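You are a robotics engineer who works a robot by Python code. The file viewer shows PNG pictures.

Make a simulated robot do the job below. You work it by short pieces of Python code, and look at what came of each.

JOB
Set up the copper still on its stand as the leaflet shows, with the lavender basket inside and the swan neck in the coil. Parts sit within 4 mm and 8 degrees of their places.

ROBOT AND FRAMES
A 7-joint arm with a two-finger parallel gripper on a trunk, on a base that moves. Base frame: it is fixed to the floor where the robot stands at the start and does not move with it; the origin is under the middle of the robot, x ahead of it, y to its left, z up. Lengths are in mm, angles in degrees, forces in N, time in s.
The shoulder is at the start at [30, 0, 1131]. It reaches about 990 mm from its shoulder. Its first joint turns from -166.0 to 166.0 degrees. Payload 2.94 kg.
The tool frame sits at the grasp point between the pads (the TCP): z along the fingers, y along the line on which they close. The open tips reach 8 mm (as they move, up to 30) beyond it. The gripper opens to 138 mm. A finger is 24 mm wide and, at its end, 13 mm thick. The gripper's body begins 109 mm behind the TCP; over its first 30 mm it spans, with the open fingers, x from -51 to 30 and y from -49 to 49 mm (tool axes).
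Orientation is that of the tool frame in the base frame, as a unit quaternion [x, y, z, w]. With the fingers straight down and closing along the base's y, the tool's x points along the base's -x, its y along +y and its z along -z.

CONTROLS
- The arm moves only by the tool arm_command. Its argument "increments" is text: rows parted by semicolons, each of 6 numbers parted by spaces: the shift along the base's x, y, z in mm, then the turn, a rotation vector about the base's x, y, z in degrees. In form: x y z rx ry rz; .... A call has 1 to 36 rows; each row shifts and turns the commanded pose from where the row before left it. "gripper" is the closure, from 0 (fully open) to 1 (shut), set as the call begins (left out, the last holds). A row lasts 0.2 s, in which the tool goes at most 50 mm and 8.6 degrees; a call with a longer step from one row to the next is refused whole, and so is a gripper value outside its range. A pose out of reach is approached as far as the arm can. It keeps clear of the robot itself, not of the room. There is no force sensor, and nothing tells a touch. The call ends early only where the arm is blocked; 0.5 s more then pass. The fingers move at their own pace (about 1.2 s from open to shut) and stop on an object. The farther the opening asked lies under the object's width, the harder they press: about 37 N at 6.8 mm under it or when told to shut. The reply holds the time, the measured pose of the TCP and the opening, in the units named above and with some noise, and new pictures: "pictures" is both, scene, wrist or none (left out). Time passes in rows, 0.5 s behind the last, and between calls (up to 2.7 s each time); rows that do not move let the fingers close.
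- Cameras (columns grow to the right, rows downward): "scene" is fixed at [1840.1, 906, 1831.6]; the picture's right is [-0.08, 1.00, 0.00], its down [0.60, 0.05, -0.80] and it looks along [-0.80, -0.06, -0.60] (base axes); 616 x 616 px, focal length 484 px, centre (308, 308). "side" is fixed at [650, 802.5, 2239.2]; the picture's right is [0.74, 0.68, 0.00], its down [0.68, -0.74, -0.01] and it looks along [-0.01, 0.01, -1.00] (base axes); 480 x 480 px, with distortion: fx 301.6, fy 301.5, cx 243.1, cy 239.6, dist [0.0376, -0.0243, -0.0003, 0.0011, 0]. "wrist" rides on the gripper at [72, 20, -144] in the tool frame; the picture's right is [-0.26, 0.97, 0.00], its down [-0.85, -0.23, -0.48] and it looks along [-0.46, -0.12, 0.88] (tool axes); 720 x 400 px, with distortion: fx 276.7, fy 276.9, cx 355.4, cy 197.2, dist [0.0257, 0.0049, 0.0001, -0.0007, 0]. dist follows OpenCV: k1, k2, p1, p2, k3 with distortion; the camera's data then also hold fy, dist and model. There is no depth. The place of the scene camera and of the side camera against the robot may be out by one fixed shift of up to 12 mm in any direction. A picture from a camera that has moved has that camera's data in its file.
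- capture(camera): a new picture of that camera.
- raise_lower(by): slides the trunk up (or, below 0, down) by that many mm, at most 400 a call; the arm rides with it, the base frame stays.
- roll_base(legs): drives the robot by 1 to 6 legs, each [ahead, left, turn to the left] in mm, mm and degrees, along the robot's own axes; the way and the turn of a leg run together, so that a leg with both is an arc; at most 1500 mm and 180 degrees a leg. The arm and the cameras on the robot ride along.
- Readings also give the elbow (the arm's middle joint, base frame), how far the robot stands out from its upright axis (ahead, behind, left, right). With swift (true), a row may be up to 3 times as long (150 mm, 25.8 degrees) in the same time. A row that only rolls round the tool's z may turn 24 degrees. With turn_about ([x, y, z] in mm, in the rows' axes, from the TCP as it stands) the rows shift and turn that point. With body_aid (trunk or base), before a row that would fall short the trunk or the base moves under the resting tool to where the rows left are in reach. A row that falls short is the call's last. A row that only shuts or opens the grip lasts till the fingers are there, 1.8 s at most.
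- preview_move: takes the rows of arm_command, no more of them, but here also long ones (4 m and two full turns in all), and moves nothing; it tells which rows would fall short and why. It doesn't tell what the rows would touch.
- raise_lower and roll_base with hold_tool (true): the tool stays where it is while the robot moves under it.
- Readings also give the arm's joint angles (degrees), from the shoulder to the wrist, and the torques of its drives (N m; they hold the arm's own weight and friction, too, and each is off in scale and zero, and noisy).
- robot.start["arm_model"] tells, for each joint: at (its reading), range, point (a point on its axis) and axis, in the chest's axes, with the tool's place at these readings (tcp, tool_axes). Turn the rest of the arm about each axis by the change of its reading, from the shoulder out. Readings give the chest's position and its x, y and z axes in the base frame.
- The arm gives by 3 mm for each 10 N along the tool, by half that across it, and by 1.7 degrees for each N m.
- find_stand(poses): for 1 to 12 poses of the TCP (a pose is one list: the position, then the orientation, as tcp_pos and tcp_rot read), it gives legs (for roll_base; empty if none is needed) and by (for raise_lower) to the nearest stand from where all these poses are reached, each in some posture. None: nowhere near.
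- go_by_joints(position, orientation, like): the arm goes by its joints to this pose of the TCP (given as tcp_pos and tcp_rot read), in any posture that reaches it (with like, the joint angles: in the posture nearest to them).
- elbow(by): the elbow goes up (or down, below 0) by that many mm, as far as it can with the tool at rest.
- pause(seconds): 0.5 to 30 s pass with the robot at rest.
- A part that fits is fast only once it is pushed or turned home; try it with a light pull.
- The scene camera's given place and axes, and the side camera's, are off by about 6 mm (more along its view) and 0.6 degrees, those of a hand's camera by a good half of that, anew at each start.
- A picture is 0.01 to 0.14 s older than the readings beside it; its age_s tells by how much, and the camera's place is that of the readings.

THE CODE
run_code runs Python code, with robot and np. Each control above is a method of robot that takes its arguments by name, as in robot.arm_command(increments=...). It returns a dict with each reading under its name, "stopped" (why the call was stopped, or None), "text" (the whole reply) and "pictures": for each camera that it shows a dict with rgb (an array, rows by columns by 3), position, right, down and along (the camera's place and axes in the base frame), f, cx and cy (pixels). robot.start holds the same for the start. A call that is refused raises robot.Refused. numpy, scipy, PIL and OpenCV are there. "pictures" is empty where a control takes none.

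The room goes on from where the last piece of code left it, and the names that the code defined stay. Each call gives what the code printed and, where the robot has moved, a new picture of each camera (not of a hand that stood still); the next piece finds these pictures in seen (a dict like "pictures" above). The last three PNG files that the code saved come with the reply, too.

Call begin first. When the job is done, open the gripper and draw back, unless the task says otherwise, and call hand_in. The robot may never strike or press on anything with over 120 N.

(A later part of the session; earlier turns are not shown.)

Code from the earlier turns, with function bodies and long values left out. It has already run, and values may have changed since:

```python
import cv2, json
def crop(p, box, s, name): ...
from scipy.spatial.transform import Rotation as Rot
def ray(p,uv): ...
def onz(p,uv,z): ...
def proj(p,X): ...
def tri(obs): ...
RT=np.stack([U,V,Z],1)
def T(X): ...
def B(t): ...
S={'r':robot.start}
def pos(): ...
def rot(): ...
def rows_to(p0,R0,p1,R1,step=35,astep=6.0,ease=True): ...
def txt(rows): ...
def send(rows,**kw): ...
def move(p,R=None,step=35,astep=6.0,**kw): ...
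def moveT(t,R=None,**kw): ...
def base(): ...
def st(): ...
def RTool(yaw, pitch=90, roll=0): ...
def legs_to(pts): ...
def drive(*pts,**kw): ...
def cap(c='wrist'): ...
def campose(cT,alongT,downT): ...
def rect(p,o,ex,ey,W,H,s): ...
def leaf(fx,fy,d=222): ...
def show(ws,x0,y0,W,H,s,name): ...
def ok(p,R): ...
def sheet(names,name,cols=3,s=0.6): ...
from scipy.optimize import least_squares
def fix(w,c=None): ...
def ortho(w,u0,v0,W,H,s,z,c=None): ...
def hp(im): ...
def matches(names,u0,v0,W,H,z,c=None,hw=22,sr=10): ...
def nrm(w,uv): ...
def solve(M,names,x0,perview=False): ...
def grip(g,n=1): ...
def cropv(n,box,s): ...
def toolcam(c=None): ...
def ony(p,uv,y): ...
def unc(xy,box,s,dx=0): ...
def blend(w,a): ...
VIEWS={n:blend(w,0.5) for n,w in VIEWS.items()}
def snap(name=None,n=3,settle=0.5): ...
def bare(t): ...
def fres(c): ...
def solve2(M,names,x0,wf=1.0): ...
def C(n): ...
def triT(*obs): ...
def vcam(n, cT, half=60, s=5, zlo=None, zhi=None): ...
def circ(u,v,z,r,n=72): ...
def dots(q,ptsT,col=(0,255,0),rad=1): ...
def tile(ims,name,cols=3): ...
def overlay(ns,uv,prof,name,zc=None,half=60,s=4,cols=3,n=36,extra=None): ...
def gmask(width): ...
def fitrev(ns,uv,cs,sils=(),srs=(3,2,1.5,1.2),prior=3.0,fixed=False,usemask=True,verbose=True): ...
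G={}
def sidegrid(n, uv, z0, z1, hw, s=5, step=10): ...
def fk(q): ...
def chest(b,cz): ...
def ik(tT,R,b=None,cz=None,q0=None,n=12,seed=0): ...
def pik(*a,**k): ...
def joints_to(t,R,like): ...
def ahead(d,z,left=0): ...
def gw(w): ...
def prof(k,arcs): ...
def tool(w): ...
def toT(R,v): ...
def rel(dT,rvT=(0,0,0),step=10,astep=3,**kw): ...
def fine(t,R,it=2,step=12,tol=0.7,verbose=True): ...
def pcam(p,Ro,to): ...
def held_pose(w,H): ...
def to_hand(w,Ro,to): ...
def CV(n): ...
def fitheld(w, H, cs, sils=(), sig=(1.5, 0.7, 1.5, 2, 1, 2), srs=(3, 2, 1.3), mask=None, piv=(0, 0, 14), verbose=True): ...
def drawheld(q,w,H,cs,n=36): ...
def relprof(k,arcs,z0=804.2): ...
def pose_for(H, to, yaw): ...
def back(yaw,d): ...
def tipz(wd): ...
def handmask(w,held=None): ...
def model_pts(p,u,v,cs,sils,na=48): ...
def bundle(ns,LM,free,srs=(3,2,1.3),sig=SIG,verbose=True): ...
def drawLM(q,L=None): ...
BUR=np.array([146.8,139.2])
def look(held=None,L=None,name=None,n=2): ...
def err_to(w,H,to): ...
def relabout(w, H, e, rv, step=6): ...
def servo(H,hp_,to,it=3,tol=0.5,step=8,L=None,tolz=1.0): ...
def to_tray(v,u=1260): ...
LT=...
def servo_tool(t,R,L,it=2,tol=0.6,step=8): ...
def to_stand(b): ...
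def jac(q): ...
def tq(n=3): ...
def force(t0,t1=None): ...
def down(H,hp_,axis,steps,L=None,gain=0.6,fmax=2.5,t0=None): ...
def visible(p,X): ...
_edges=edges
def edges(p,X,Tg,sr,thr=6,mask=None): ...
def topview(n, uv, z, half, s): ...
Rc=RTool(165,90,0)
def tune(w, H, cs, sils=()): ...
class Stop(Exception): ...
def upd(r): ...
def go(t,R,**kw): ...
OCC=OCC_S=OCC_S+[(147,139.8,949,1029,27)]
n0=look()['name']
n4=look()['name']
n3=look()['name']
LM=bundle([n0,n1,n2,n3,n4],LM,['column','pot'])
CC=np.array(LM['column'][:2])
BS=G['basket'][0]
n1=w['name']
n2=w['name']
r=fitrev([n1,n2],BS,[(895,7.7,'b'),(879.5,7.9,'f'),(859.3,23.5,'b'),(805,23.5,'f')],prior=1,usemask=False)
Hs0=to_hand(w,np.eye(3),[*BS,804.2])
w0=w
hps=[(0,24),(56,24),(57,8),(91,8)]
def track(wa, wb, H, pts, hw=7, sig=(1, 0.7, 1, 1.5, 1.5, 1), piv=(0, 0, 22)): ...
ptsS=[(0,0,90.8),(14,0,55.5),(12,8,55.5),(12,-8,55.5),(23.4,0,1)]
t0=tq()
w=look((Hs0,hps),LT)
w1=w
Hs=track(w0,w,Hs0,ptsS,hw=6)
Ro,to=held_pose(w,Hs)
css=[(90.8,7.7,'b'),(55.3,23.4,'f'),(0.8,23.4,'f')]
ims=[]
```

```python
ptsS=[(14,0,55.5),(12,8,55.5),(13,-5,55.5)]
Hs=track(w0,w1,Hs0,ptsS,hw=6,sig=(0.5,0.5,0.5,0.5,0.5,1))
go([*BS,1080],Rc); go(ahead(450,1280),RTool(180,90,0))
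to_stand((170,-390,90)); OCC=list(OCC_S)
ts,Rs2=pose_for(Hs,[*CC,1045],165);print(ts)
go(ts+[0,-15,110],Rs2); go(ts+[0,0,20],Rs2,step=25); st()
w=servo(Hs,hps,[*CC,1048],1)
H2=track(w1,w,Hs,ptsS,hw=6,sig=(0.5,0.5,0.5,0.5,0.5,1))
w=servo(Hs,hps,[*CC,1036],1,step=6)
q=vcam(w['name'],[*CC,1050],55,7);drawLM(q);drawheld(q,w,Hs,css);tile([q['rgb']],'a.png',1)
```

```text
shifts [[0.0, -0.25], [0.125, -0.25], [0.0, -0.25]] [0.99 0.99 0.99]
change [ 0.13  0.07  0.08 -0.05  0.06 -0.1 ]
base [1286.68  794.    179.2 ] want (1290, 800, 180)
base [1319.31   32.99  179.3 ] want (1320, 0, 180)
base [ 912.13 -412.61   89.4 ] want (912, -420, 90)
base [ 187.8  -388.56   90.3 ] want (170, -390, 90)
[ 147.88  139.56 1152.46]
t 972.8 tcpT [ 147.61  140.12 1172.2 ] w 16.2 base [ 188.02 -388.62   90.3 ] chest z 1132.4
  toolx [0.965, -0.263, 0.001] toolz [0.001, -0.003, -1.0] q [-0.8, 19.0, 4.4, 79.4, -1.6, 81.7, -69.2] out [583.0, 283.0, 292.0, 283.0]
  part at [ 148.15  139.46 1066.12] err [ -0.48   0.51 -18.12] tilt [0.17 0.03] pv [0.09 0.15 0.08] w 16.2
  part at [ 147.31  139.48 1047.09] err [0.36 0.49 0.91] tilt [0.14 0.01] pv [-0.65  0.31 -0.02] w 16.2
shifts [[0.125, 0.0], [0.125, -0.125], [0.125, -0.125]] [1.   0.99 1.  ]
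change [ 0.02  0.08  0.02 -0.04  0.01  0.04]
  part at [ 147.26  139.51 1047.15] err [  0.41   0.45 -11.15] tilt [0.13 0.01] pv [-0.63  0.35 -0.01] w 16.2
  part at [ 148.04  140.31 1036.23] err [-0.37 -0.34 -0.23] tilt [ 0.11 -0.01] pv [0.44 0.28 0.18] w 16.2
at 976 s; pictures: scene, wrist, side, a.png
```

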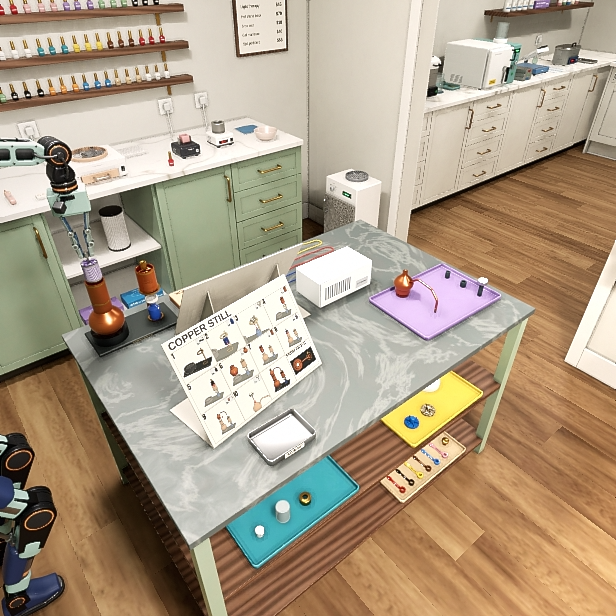

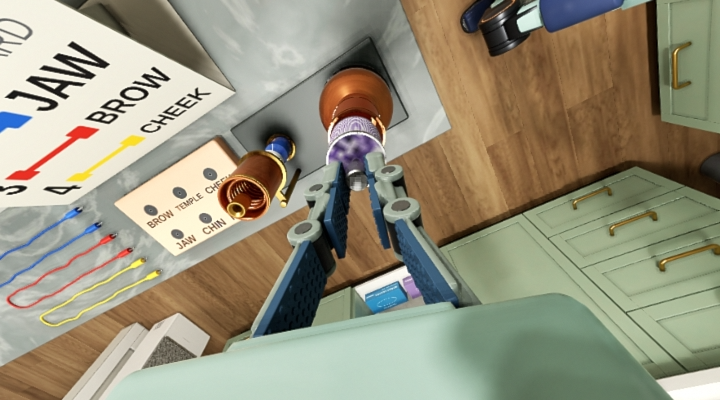

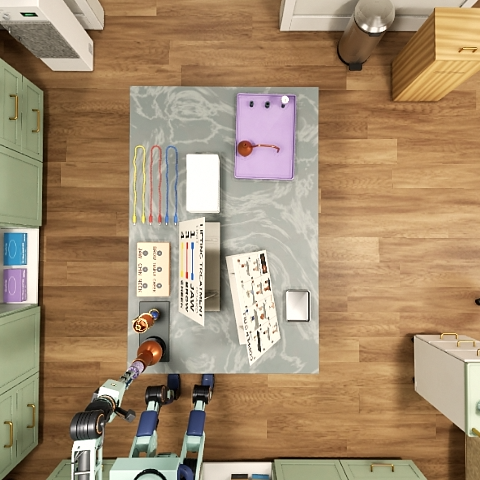

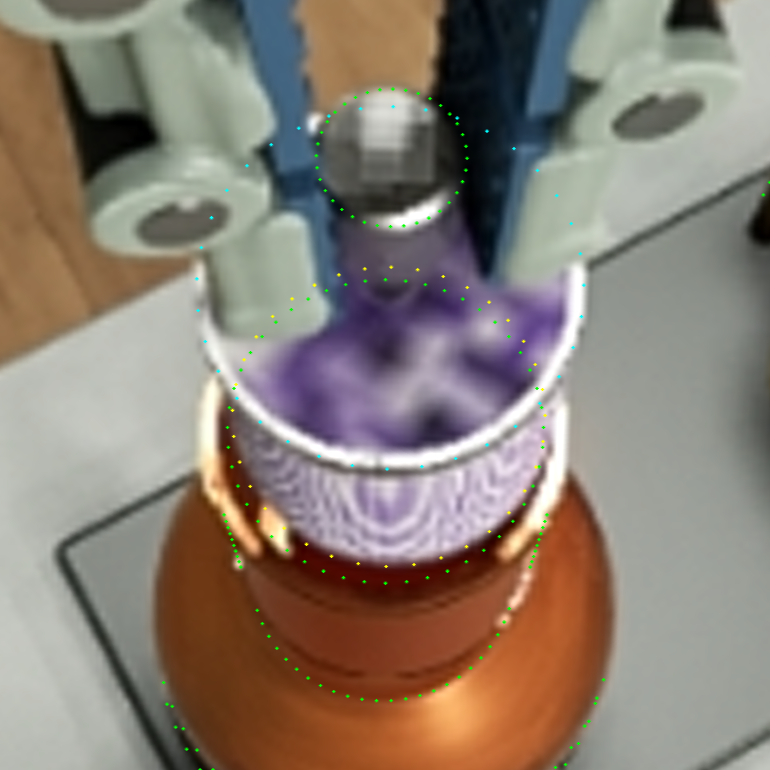

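```python
def down(H,hp_,axis,steps,L=None,gain=0.35,fmax=2.5,t0=None,flat=3.0):
    t0=tq() if t0 is None else t0; S['t0']=t0
    for dz in list(steps)+[None]:
        w=look((H,hp_),L); e,rv,t=err_to(w,H,[*axis,0]); F=force(t0); print('  part at',t,'err',e[:2],'tilt',rv[:2],'F',F.round(1),'w',w['width'])
        if dz is None or F[2]>fmax or np.linalg.norm(F[:2])>flat: break
        c=np.clip(e[:2],-1,1)*gain
        rel([c[0],c[1],-dz],step=2.5)
    return w
w=down(Hs,hps,CC,[3,2,2,2,2,3,4,5,6,6,6,6,6,6,6,5,4,3,2,1.5,1.5,1.5,1.2,1.2,1.2,1.2])
H2=track(w1,w,Hs,ptsS,hw=6,sig=(0.5,0.5,0.5,0.5,0.5,1))
q=vcam(w['name'],[*CC,1020],55,7);drawLM(q);drawheld(q,w,Hs,css[:2]);tile([q['rgb']],'a.png',1)
```

```text
part at [ 148.05  140.3  1036.25] err [-0.38 -0.33] tilt [ 0.11 -0.01] F [ 0.1 -0.   0.1] w 16.2
  part at [ 147.46  139.36 1033.56] err [0.2  0.61] tilt [ 0.11 -0.04] F [-0.5 -0.2 -0.1] w 16.2
  part at [ 148.7   139.92 1031.3 ] err [-1.03  0.05] tilt [0.17 0.01] F [-0.   0.1 -0. ] w 16.2
  part at [ 147.92  140.   1029.21] err [-0.25 -0.03] tilt [ 0.15 -0.02] F [-0.   0.2  0. ] w 16.2
  part at [ 148.03  140.04 1028.24] err [-0.36 -0.07] tilt [ 0.17 -0.01] F [-0.   0.1 -0. ] w 16.2
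  part at [ 147.85  140.04 1025.56] err [-0.19 -0.07] tilt [0.12 0.01] F [ 0.   0.3 -0.2] w 16.2
  part at [ 146.64  139.92 1022.92] err [1.03 0.04] tilt [0.18 0.02] F [ 0.2 -0.2  0.3] w 16.2
  part at [ 146.75  139.93 1018.98] err [0.92 0.04] tilt [ 0.2  -0.05] F [-0.  -0.1 -0.2] w 16.2
  part at [ 148.08  141.09 1014.09] err [-0.42 -1.13] tilt [ 0.33 -0.02] F [-0.1 -1.1  0.2] w 16.2
  part at [ 148.16  140.13 1007.06] err [-0.49 -0.17] tilt [0.18 0.04] F [-0.1  0.1  0.3] w 16.2
  part at [ 147.91  139.4  1001.96] err [-0.24  0.56] tilt [0.16 0.01] F [0.  0.2 0.1] w 16.2
  part at [147.01 140.05 995.18] err [ 0.66 -0.08] tilt [0.18 0.02] F [-0.1  0.2 -0.1] w 16.2
  part at [147.87 139.74 989.25] err [-0.2   0.22] tilt [0.17 0.02] F [-0.1  0.3 -0.4] w 16.2
  part at [147.5  139.45 984.95] err [0.17 0.51] tilt [0.21 0.03] F [ 0.2  0.8 -0.2] w 16.2
  part at [147.85 140.25 978.47] err [-0.18 -0.28] tilt [0.23 0.03] F [ 0.   0.3 -0.2] w 16.2
  part at [147.57 140.43 972.13] err [ 0.1  -0.46] tilt [0.23 0.03] F [ 0.1  0.2 -0.1] w 16.2
  part at [147.64 140.82 966.93] err [ 0.03 -0.86] tilt [0.19 0.04] F [-0.   0.4 -0.1] w 16.2
  part at [148.44 140.19 963.95] err [-0.77 -0.22] tilt [0.24 0.  ] F [-0.1  0.4 -0. ] w 16.2
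  part at [146.94 140.14 960.52] err [ 0.73 -0.18] tilt [0.23 0.05] F [-0.   0.4  0. ] w 16.2
  part at [147.84 139.66 958.21] err [-0.17  0.31] tilt [0.26 0.02] F [ 0.1  0.3 -0. ] w 16.2
  part at [147.01 140.34 956.95] err [ 0.65 -0.38] tilt [0.25 0.01] F [0.  0.6 0. ] w 16.2
  part at [147.75 139.69 955.31] err [-0.08  0.28] tilt [ 0.24 -0.07] F [-0.   0.7  1.1] w 16.2
  part at [147.75 139.73 955.23] err [-0.08  0.24] tilt [ 0.25 -0.07] F [-0.1  0.8  2.7] w 16.2
shifts [[1.5, 1.375], [0.0, -0.75], [-0.125, 2.375]] [0.66 0.64 0.6 ]
change [0. 0. 0. 0. 0. 0.]
at 1005 s; pictures: scene, wrist, side, a.png
```

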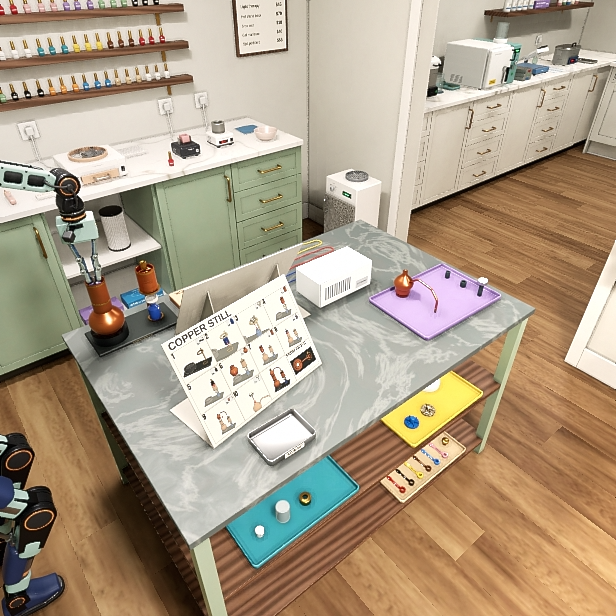

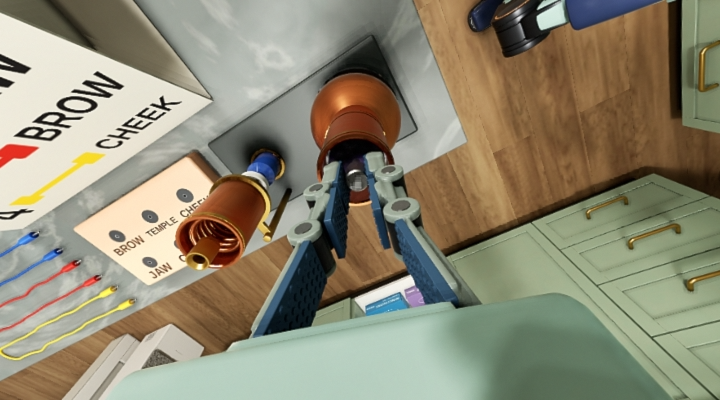

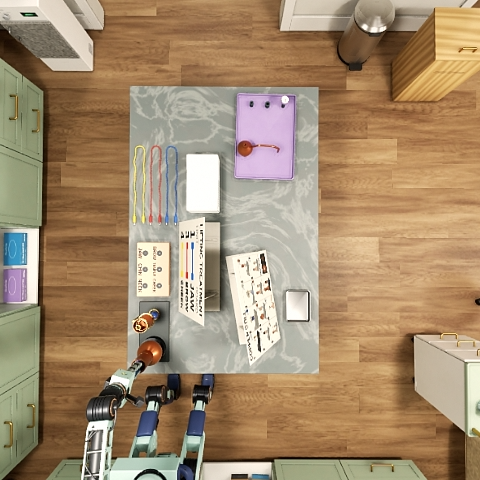

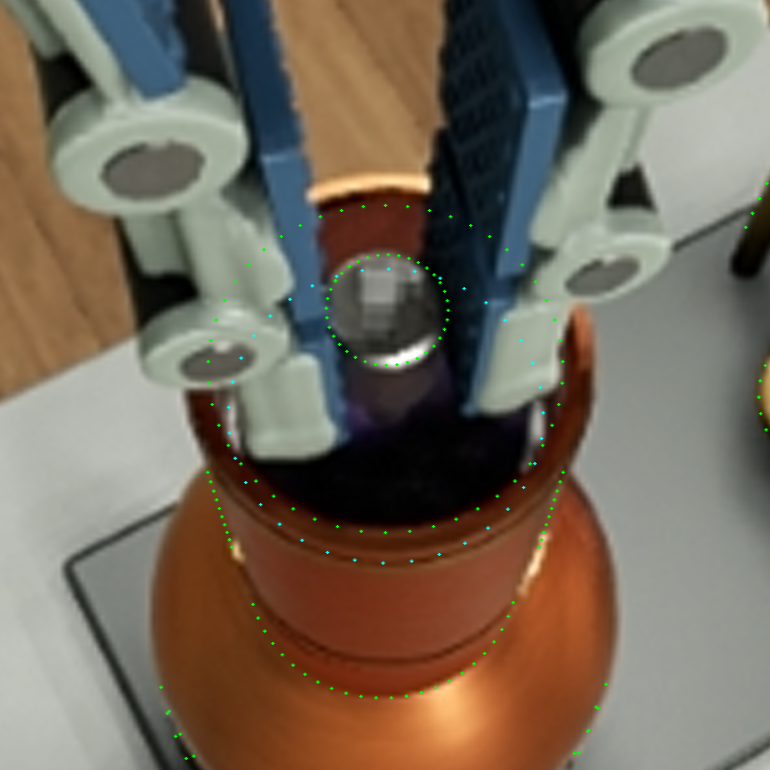

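```python
rel([0,0,0.7]); grip(gw(22)); grip(gw(32))
rel([0,0,35],step=8); grip(gw(90)); n1=look()['name']
go([130,215,1110],RTool(180,90,0)); n2=look()['name']
go([150,190,1120],RTool(90,90,0)); n3=look()['name']
go([225,170,1120],RTool(150,70,0)); n4=look()['name']; st()
LM['knob']=[147.7,140,[(1046,7.8,'b'),(1033,7.9,None)],[(0,1)]]
LM=bundle([n1,n2,n3,n4],LM,['column','pot','cup','knob','bucket'])
ims=[]
for n in (n2,n4):
    q=vcam(n,[147,215,1020],(130,65),5);drawLM(q);ims.append(q['rgb'])
tile(ims,'a.png',1)
tp_=triT(('t0',(243,146)),('t3',(317,104)),('s0',(350,124)),('s1',(504,106)));print(tp_)
ims=[]
for n in ('t0','t1','t3','s0','s1','s4','t7','cal4'):
    q=vcam(n,tp_[0]+[0,0,15],30,5.5);dots(q,tp_[0]);ims.append(q['rgb'])
tile(ims,'b.png',4)
```

```text
t 1019.5 tcpT [ 225.02  169.56 1119.  ] w 90.1 base [ 188.02 -388.62   90.3 ] chest z 1132.4
  toolx [0.815, -0.471, -0.338] toolz [-0.294, 0.165, -0.941] q [16.4, 20.3, 3.0, 89.0, 19.5, 66.4, -80.6] out [618.0, 283.0, 292.0, 283.0]
v197 [-0.29  0.12 -0.37  0.02  0.02 -0.01] 500 med px 0.12
v198 [ 0.34 -0.01  0.07  0.02  0.01 -0.02] 637 med px 0.12
v199 [-0.5   0.13  0.45 -0.07 -0.01 -0.03] 536 med px 0.15
v200 [ 0.39 -0.09 -0.21  0.02  0.06 -0.03] 429 med px 0.15
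column [147.5  140.36] [[1030.7, 25.5], [1015.0, 27.7], [962.0, 28.0]]
pot [147.5  139.72] [[924.8, 27.9], [877.1, 53.8]]
cup [146.44 292.87] [[1034.9, 9.4], [1015.0, 9.4]]
knob [147.4  139.76] [[1046.6, 7.9], [1033.0, 7.6]]
bucket [146.8  293.22] [[1011.3, 26.6], [1000.0, 28.6], [945.0, 28.9]]
(array([ 722.87, 1056.08,  815.29]), [0.9, 1.0, 0.7, 0.5])
at 1020 s; pictures: scene, wrist, side, a.png, b.png
```

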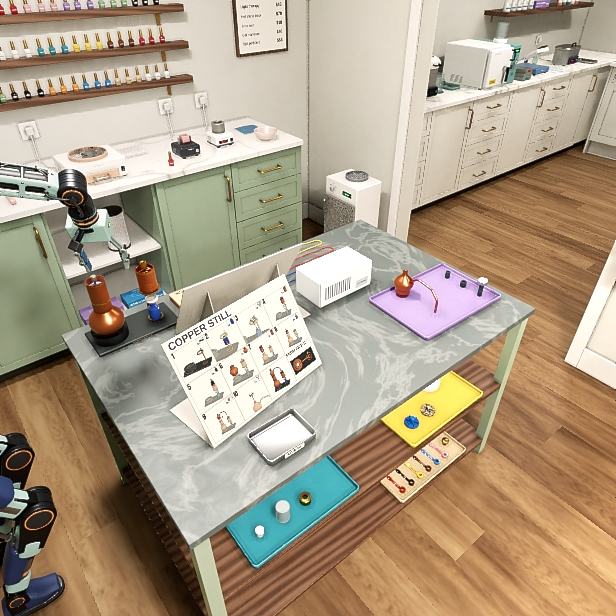

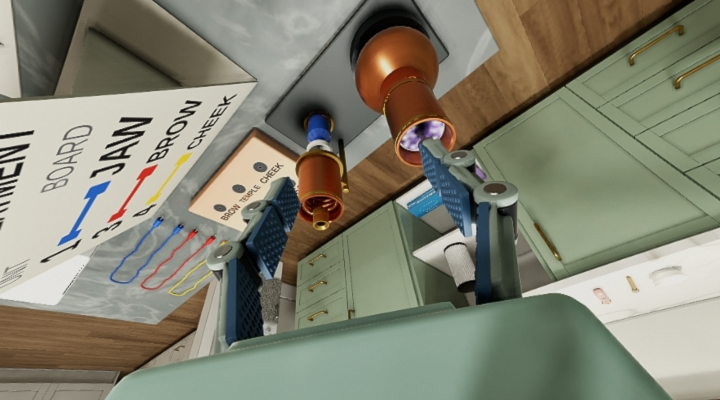

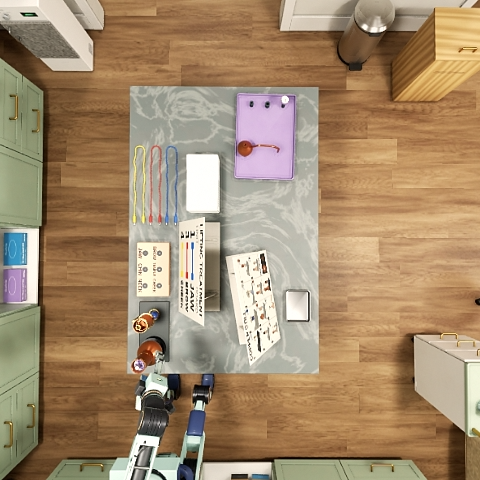

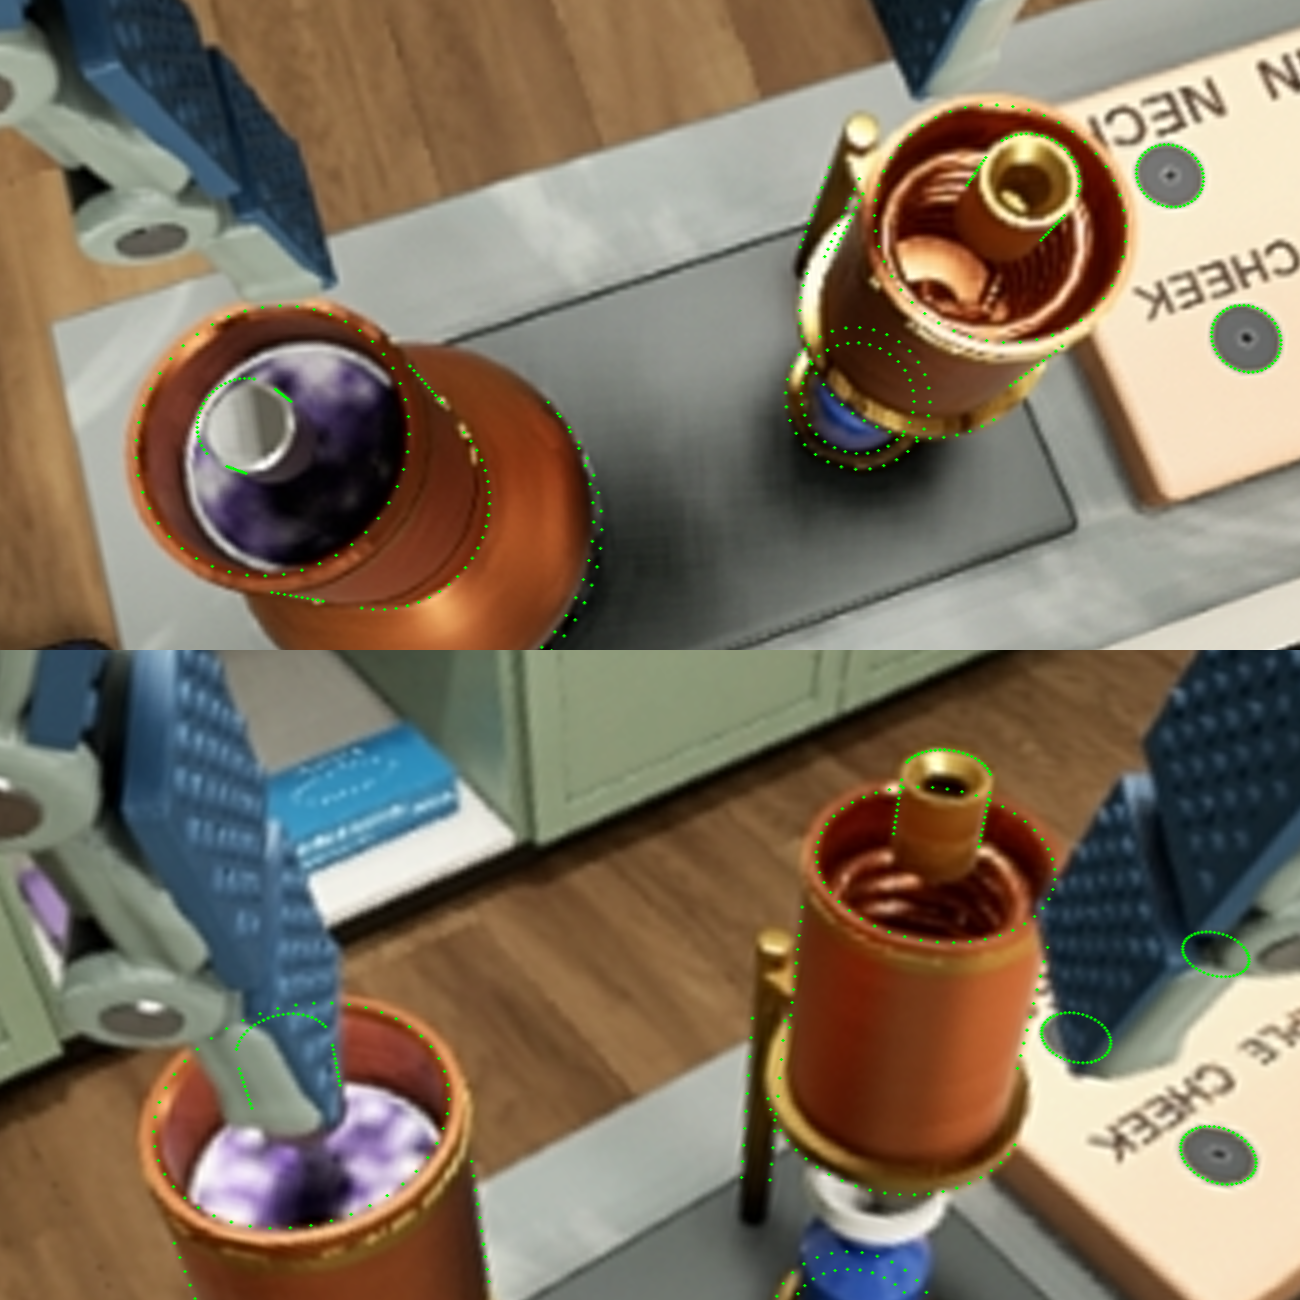

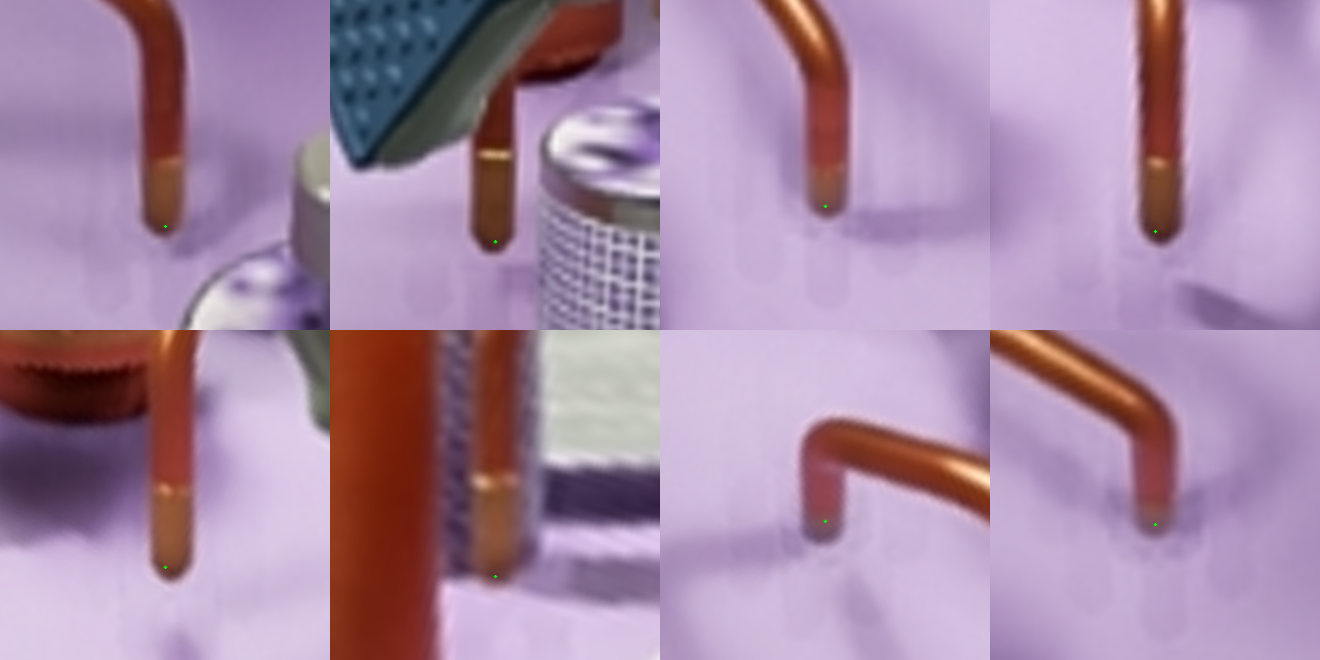

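```python
LM['column']=[147.5,140.1,[(1028.8,24.3,None),(1015,27.75,None),(962,27.9,None),(953,28.2,'f')][:3],[(1,2)]]
go(ahead(450,1260),RTool(90,90,0)); st(); grip(gw(36))
drive((300,-420,90)); to_tray(800,1240); drive((1235,1040,180)); OCC=[]
HD=G['head'][0]; Rh=RTool(78,90,0)
go([640,1060,1050],RTool(150,90,0)); h1=look(None,LT)['name']
go([640,1020,990],RTool(100,70,0)); h2=look(None,LT)['name']
go([*HD,990],Rh,step=25); st()
w=servo_tool([*HD,955],Rh,LT,1); h3=w['name']
hv=['t0','t1','t3','s0','s1','t7','cal4',h1,h2,h3]
tipf=fitrev(hv,(722.8,1056.3),[(818,3.8,None),(845,3.8,None)],[(0,1)],prior=1,usemask=False)
hdf=fitrev(['t0','t1','t3','s0','t4','t7','t5',h1,h2,h3],HD,[(905.4,9,'a'),(897,8.5,None),(804.6,23.7,'f'),(817,27.8,None),(832,27.8,None)],[(0,1),(3,4)],prior=1,usemask=False)
d=tipf[0]-hdf[0];print(np.linalg.norm(d),np.degrees(np.arctan2(d[1],d[0])))
overlay([h1,h2,h3,'t1'],hdf[0],hdf[1]+[(853,34.5)],'a.png',half=65,s=4.6,cols=2)
```

```text
t 1022.8 tcpT [ 185.14   62.02 1259.7 ] w 90.1 base [ 188.02 -388.62   90.3 ] chest z 1132.4
  toolx [0.005, -1.0, -0.002] toolz [0.004, 0.002, -1.0] q [-0.2, 6.1, -0.2, 82.3, -0.2, 91.6, 0.2] out [502.0, 283.0, 292.0, 283.0]
base [ 296.09 -420.42   90.2 ] want (300, -420, 90)
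base [ 919.52 -422.44   89.9 ] want (912, -420, 90)
base [1335.27    9.76  179.9 ] want (1320, 0, 180)
base [1299.67  818.63  178.8 ] want (1290, 800, 180)
base [1230.09 1038.29  179.8 ] want (1235, 1040, 180)
t 1055.8 tcpT [ 568.64 1061.35  990.2 ] w 36.2 base [1229.94 1038.57  179.8 ] chest z 1132.2
  toolx [-0.208, -0.978, 0.004] toolz [-0.001, -0.004, -1.0] q [-6.9, 49.3, -16.8, 61.1, 13.6, 71.2, 93.1] out [718.0, 283.0, 292.0, 283.0]
  tool at [ 568.24 1062.61  989.34] err [ -0.63  -0.95 -34.34] [ 0.14 -0.14 -0.01] pv [-0.07 -0.25 -0.12] tq [0.16, -18.63, -2.86, -6.49, -0.06, -0.09, -0.03]
  tool at [ 567.98 1060.31  954.94] err [-0.36  1.34  0.06] [ 0.13 -0.16 -0.1 ] pv [-0.57 -0.1   0.82] tq [0.35, -18.65, -2.88, -6.48, -0.02, -0.05, -0.01]
uv [ 722.55 1057.09] z,r [[818.0, 4.0], [845.0, 3.9]] med px 0.14
uv [ 567.55 1061.64] z,r [[905.3, 9.0], [897.0, 8.6], [804.7, 23.8], [817.0, 27.7], [832.0, 27.9]] med px 0.18
155.0670800924903 -1.6821276899014848
at 1058 s; pictures: scene, wrist, side, a.png
```

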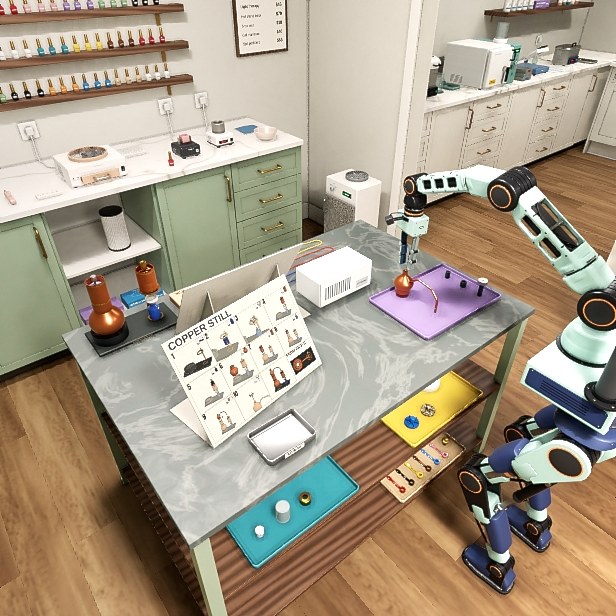

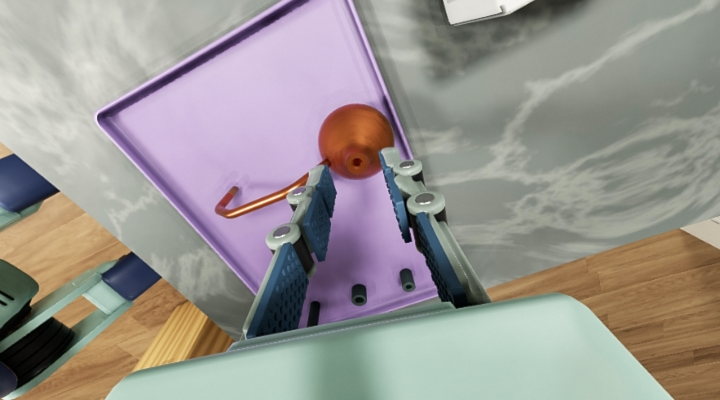

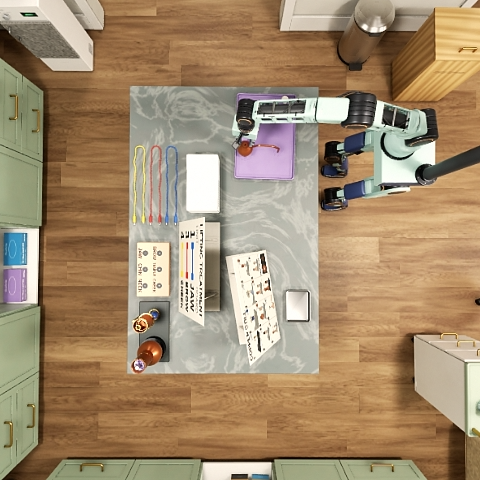

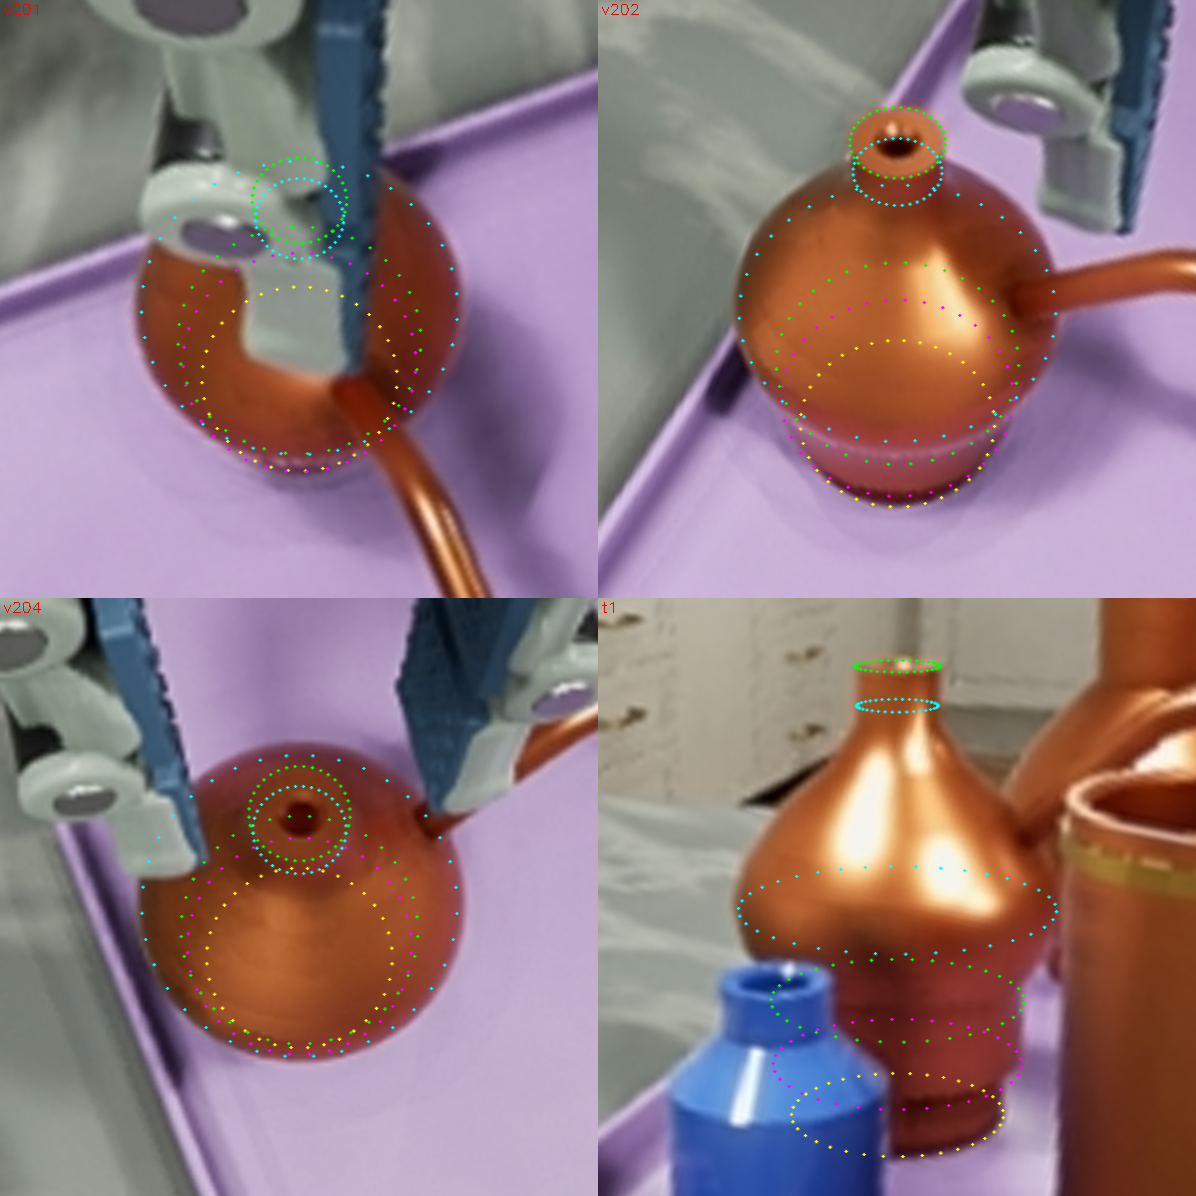

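```python
HD=hdf[0]; NA=np.arctan2(d[1],d[0]); RoH=Rot.from_euler('z',NA).as_matrix(); NL=155.05
LT['tip']=[*tipf[0],[(818,3.95,None),(845,3.95,None)],[(0,1)]]
LT['head']=[*HD,[(905.3,9,'a'),(853,35,'f')],[]]
LT=bundle([h3],LT,[],verbose=False)
w=servo_tool([*HD,925],Rh,LT,3,tol=0.5); w0=w
Hh0=to_hand(w,RoH,[*HD,804.2]);print(Hh0[1])
csh=tune(w,Hh0,[(101.1,9,'a'),(48.8,35,'f'),(101.1,3.6,'a')]); hph=[(0,24),(13,28),(30,28),(49,35.5),(70,27),(90,10),(102,9.5)]
def headpts(q):
    a=model_pts(q,0,0,csh[:2],[]); b=model_pts(q,NL,0,[(14,3.95,None),(42,3.95,None),(13.5,3.7,'f')],[(0,1)],na=16)
    return np.vstack([a[0],b[0]]),np.vstack([a[1],b[1]])
def fithead(w,H,sig=(1,0.7,1,1.5,1.5,1.5),srs=(3,2,1.2),piv=(0,0,24)):
    p=fix(w);piv=np.array(piv,float)
    def mk(x):
        d=Rot.from_rotvec(np.radians(x[3:])).as_matrix(); return d@H[0], d@(H[1]-piv)+piv+x[:3]
    x=np.zeros(6)
    for sr in srs:
        q=pcam(p,*held_pose(w,mk(x))); e,n,g=_edges(q,*headpts(q),sr,mask=handmask(w))
        def f(x):
            q=pcam(p,*held_pose(w,mk(x))); r=np.sum((proj(q,B(headpts(q)[0]))-e)*n,1)[g]/0.5
            return np.r_[r/np.sqrt(np.sqrt(1+4*r*r)),x/np.array(sig)]
        s=least_squares(f,x);x=s.x
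    print('head change',x,'+-',np.sqrt(np.diag(np.linalg.inv(s.jac.T@s.jac))),g.sum()); return mk(x)
def showhead(w,H,name):
    Ro,to=held_pose(w,H); q=vcam(w['name'],to+Ro@[70,0,45],(125,65),5.5); X=headpts(pcam(fix(w),Ro,to))[0]; dots(q,X@Ro.T+to); return q
Hh0b=fithead(w,Hh0); q0=showhead(w,Hh0,'')
grip(gw(23));grip(1.0 if False else gw(8));print(S['r']['width']); t0=tq()
LT2={k:v for k,v in LT.items() if k not in('head','tip')}
rel([0,0,12],step=4); w=look((Hh0,hph),LT2); print(force(t0)); w1=w
Hh=fithead(w,Hh0); Ro,to=held_pose(w,Hh);print(to,Ro[:,2]*57.3,to+Ro@[NL,0,10.3])
tile([q0['rgb'],showhead(w,Hh,'')['rgb']],'a.png',1)
```

```text
tool at [ 567.99 1060.74  954.39] err [ -0.44   0.91 -29.39] [ 0.09 -0.16 -0.08] pv [-0.4  -0.14  1.52] tq [0.33, -18.54, -2.84, -6.45, -0.04, -0.05, -0.02]
  tool at [ 568.35 1063.19  927.26] err [-0.79 -1.55 -2.26] [ 0.08 -0.09 -0.01] pv [0.49 0.23 0.82] tq [0.22, -18.84, -2.93, -6.27, -0.03, -0.07, -0.03]
  tool at [ 567.29 1061.58  925.3 ] err [ 0.26  0.06 -0.3 ] [ 0.08 -0.15 -0.02] pv [ 0.72 -0.12  0.43] tq [0.32, -18.99, -2.89, -6.24, -0.03, -0.11, -0.02]
[ -0.34  -0.52 121.1 ]
tuned [(101.1, 8.83, 'a'), (48.8, 35.25, 'f'), (101.1, 4.39, 'a')]
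head change [-0.33 -0.03  0.04 -0.32  0.37  0.06] +- [0.22 0.1  0.52 0.14 0.26 0.1 ] 95
17.7
[-0.4  -0.03 -1.55]
head change [-0.14  0.18 -0.32 -0.48  0.26 -0.13] +- [0.27 0.22 0.65 0.22 0.27 0.09] 65
[ 566.27 1059.56  815.15] [ 0.53  0.14 57.3 ] [ 721.36 1055.41  824.02]
at 1065 s; pictures: scene, wrist, side, a.png
```

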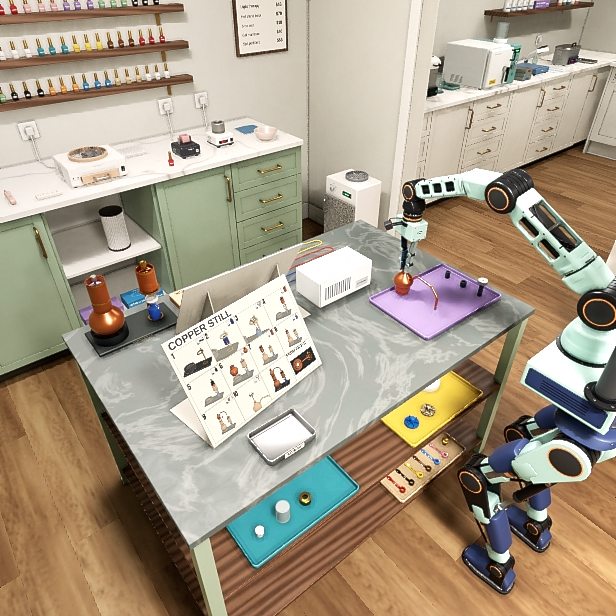

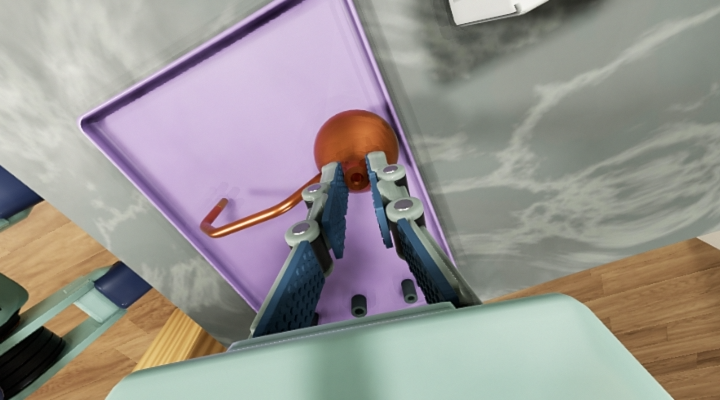

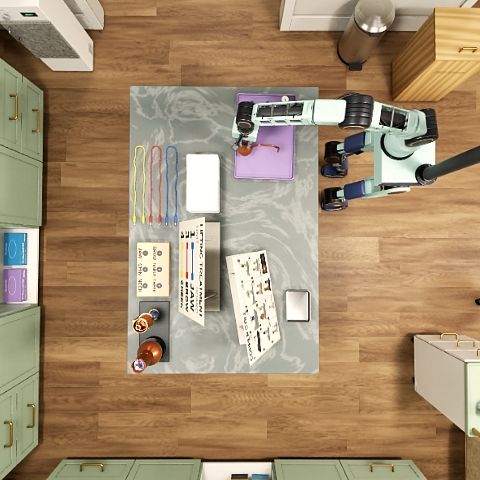

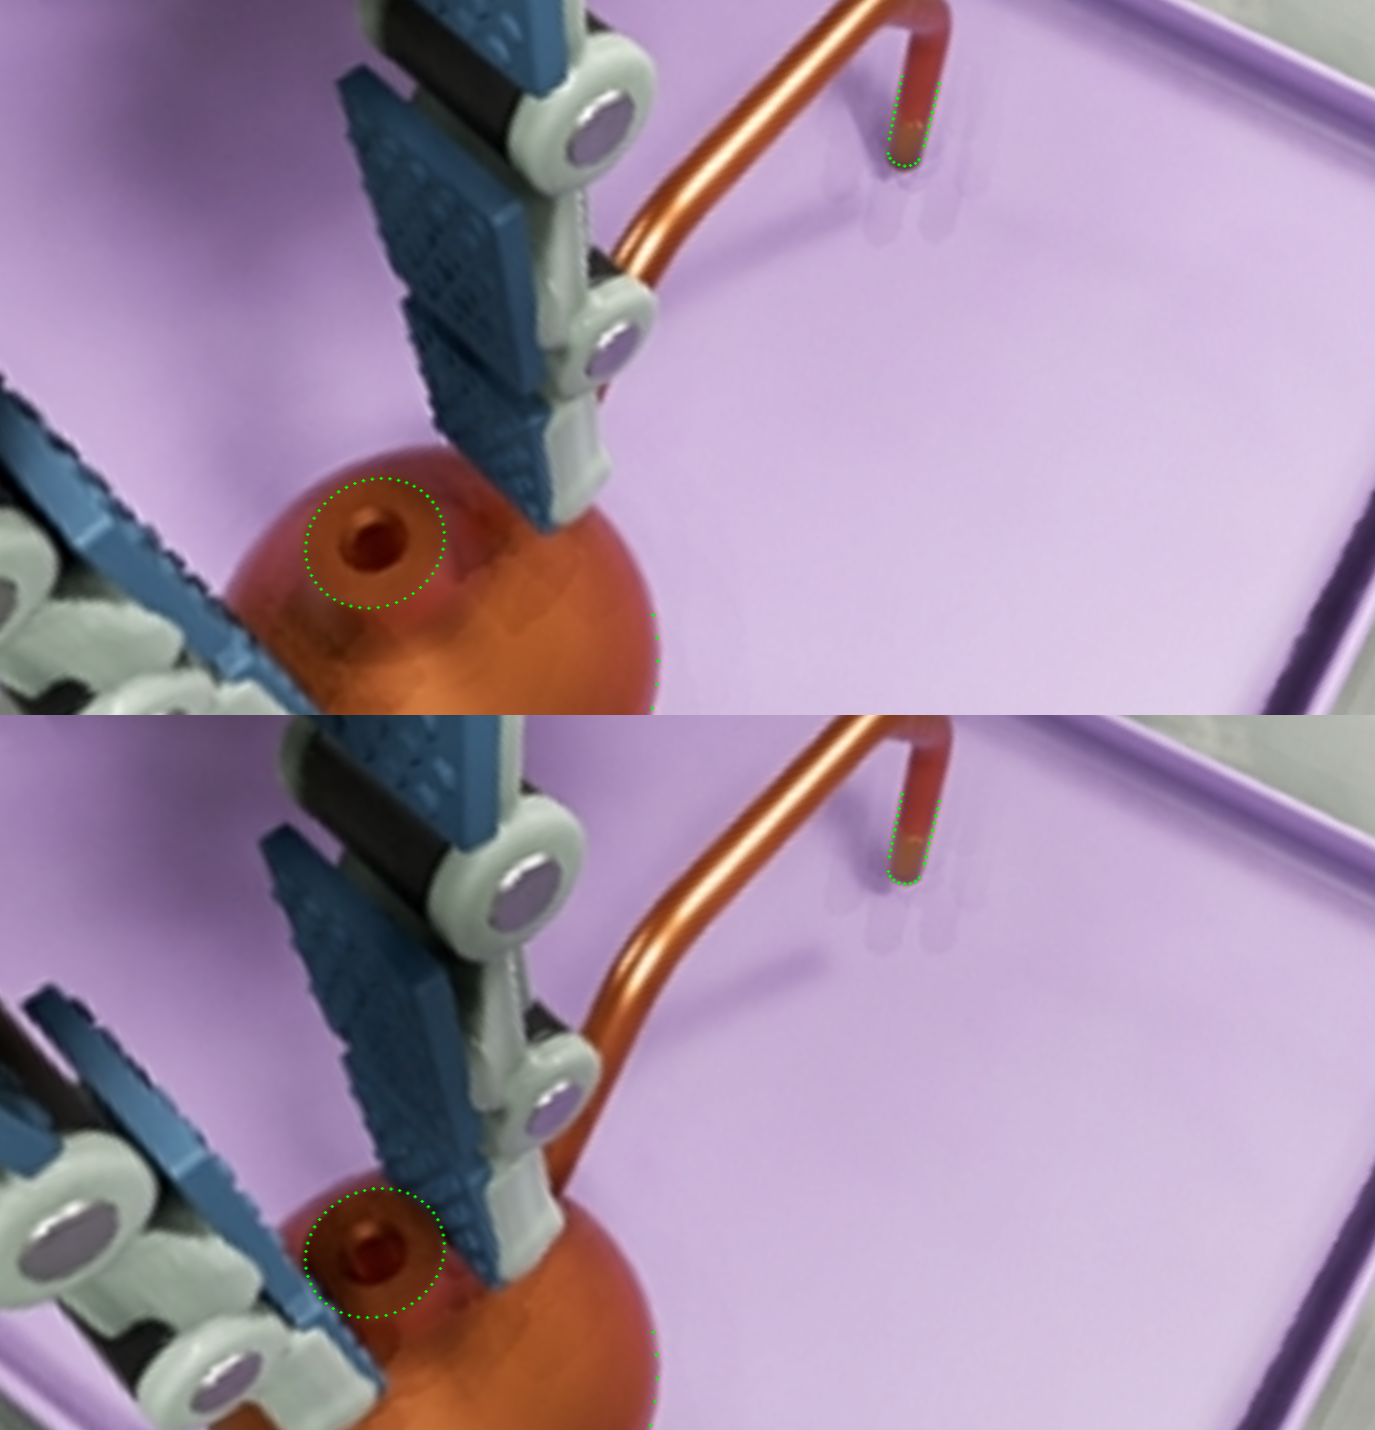

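```python
def diffH(Ha,Hb_,H0):
    D=Ha[0]@Hb_[0].T; return D@H0[0], D@(H0[1]-Hb_[1])+Ha[1]
Hh1=Hh; Hh=diffH(Hh1,Hh0b,Hh0)
go([*HD,1060],Rh,step=20); go([700,1040,1200],RTool(130,90,0),step=25,astep=4); go(ahead(460,1300),RTool(180,90,0),step=25,astep=4)
to_stand((180,-400,90)); OCC=list(OCC_S)
CC=np.array([147.5,140.0]); CUP=np.array(LM['cup'][:2]); dd=CUP-CC; YA=np.arctan2(dd[1],dd[0]); print(np.linalg.norm(dd),np.degrees(YA))
def head_tool(H,to):
    M=Rot.from_euler('z',YA).as_matrix()@H[0].T; return np.array(to)-M@H[1], Rot.from_matrix(RT@M)
th,Rh2=head_tool(Hh,[*CC,1065]);print(th)
go(th+[0,-30,100],Rh2,step=25,astep=4); go(th+[0,0,20],Rh2,step=20); st()
w=look((Hh,hph)); H2=fithead(w,Hh1); Ro,to=held_pose(w,diffH(H2,Hh0b,Hh0));print(to,Ro[:,2]*57.3,to+Ro@[NL,0,10.3])
im=VIEWS[w['name']]['rgb'].copy();q=dict(C(w['name']));q['rgb']=im;tile([cv2.resize(im[40:320,120:480],None,fx=3.6,fy=3.6,interpolation=cv2.INTER_CUBIC)],'a.png',1)
```

```text
move err [ 3.61 -0.52 -0.2 ]
base [1292.47  799.81  179.9 ] want (1290, 800, 180)
base [1324.87   -1.19 -179.4 ] want (1320, 0, 180)
base [ 902.34 -426.71   89.5 ] want (912, -420, 90)
base [ 202.4  -403.99   90.8 ] want (180, -400, 90)
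152.87215886158285 90.39808408801069
[ 147.36  139.92 1185.74]
t 1104.9 tcpT [ 148.47  139.87 1204.  ] w 17.7 base [ 202.26 -404.     90.8 ] chest z 1132.1
  toolx [0.985, -0.172, 0.008] toolz [0.009, 0.005, -1.0] q [-1.1, 21.7, 6.8, 70.2, -3.0, 88.1, -72.0] out [596.0, 283.0, 292.0, 283.0]
head change [ 0.15  0.26 -0.34  0.01 -0.18  0.02] +- [0.26 0.21 0.65 0.22 0.27 0.1 ] 65
[ 149.16  140.11 1085.5 ] [-0.07 -0.23 57.3 ] [ 147.63  295.11 1096.41]
at 1105 s; pictures: scene, wrist, side, a.png
```

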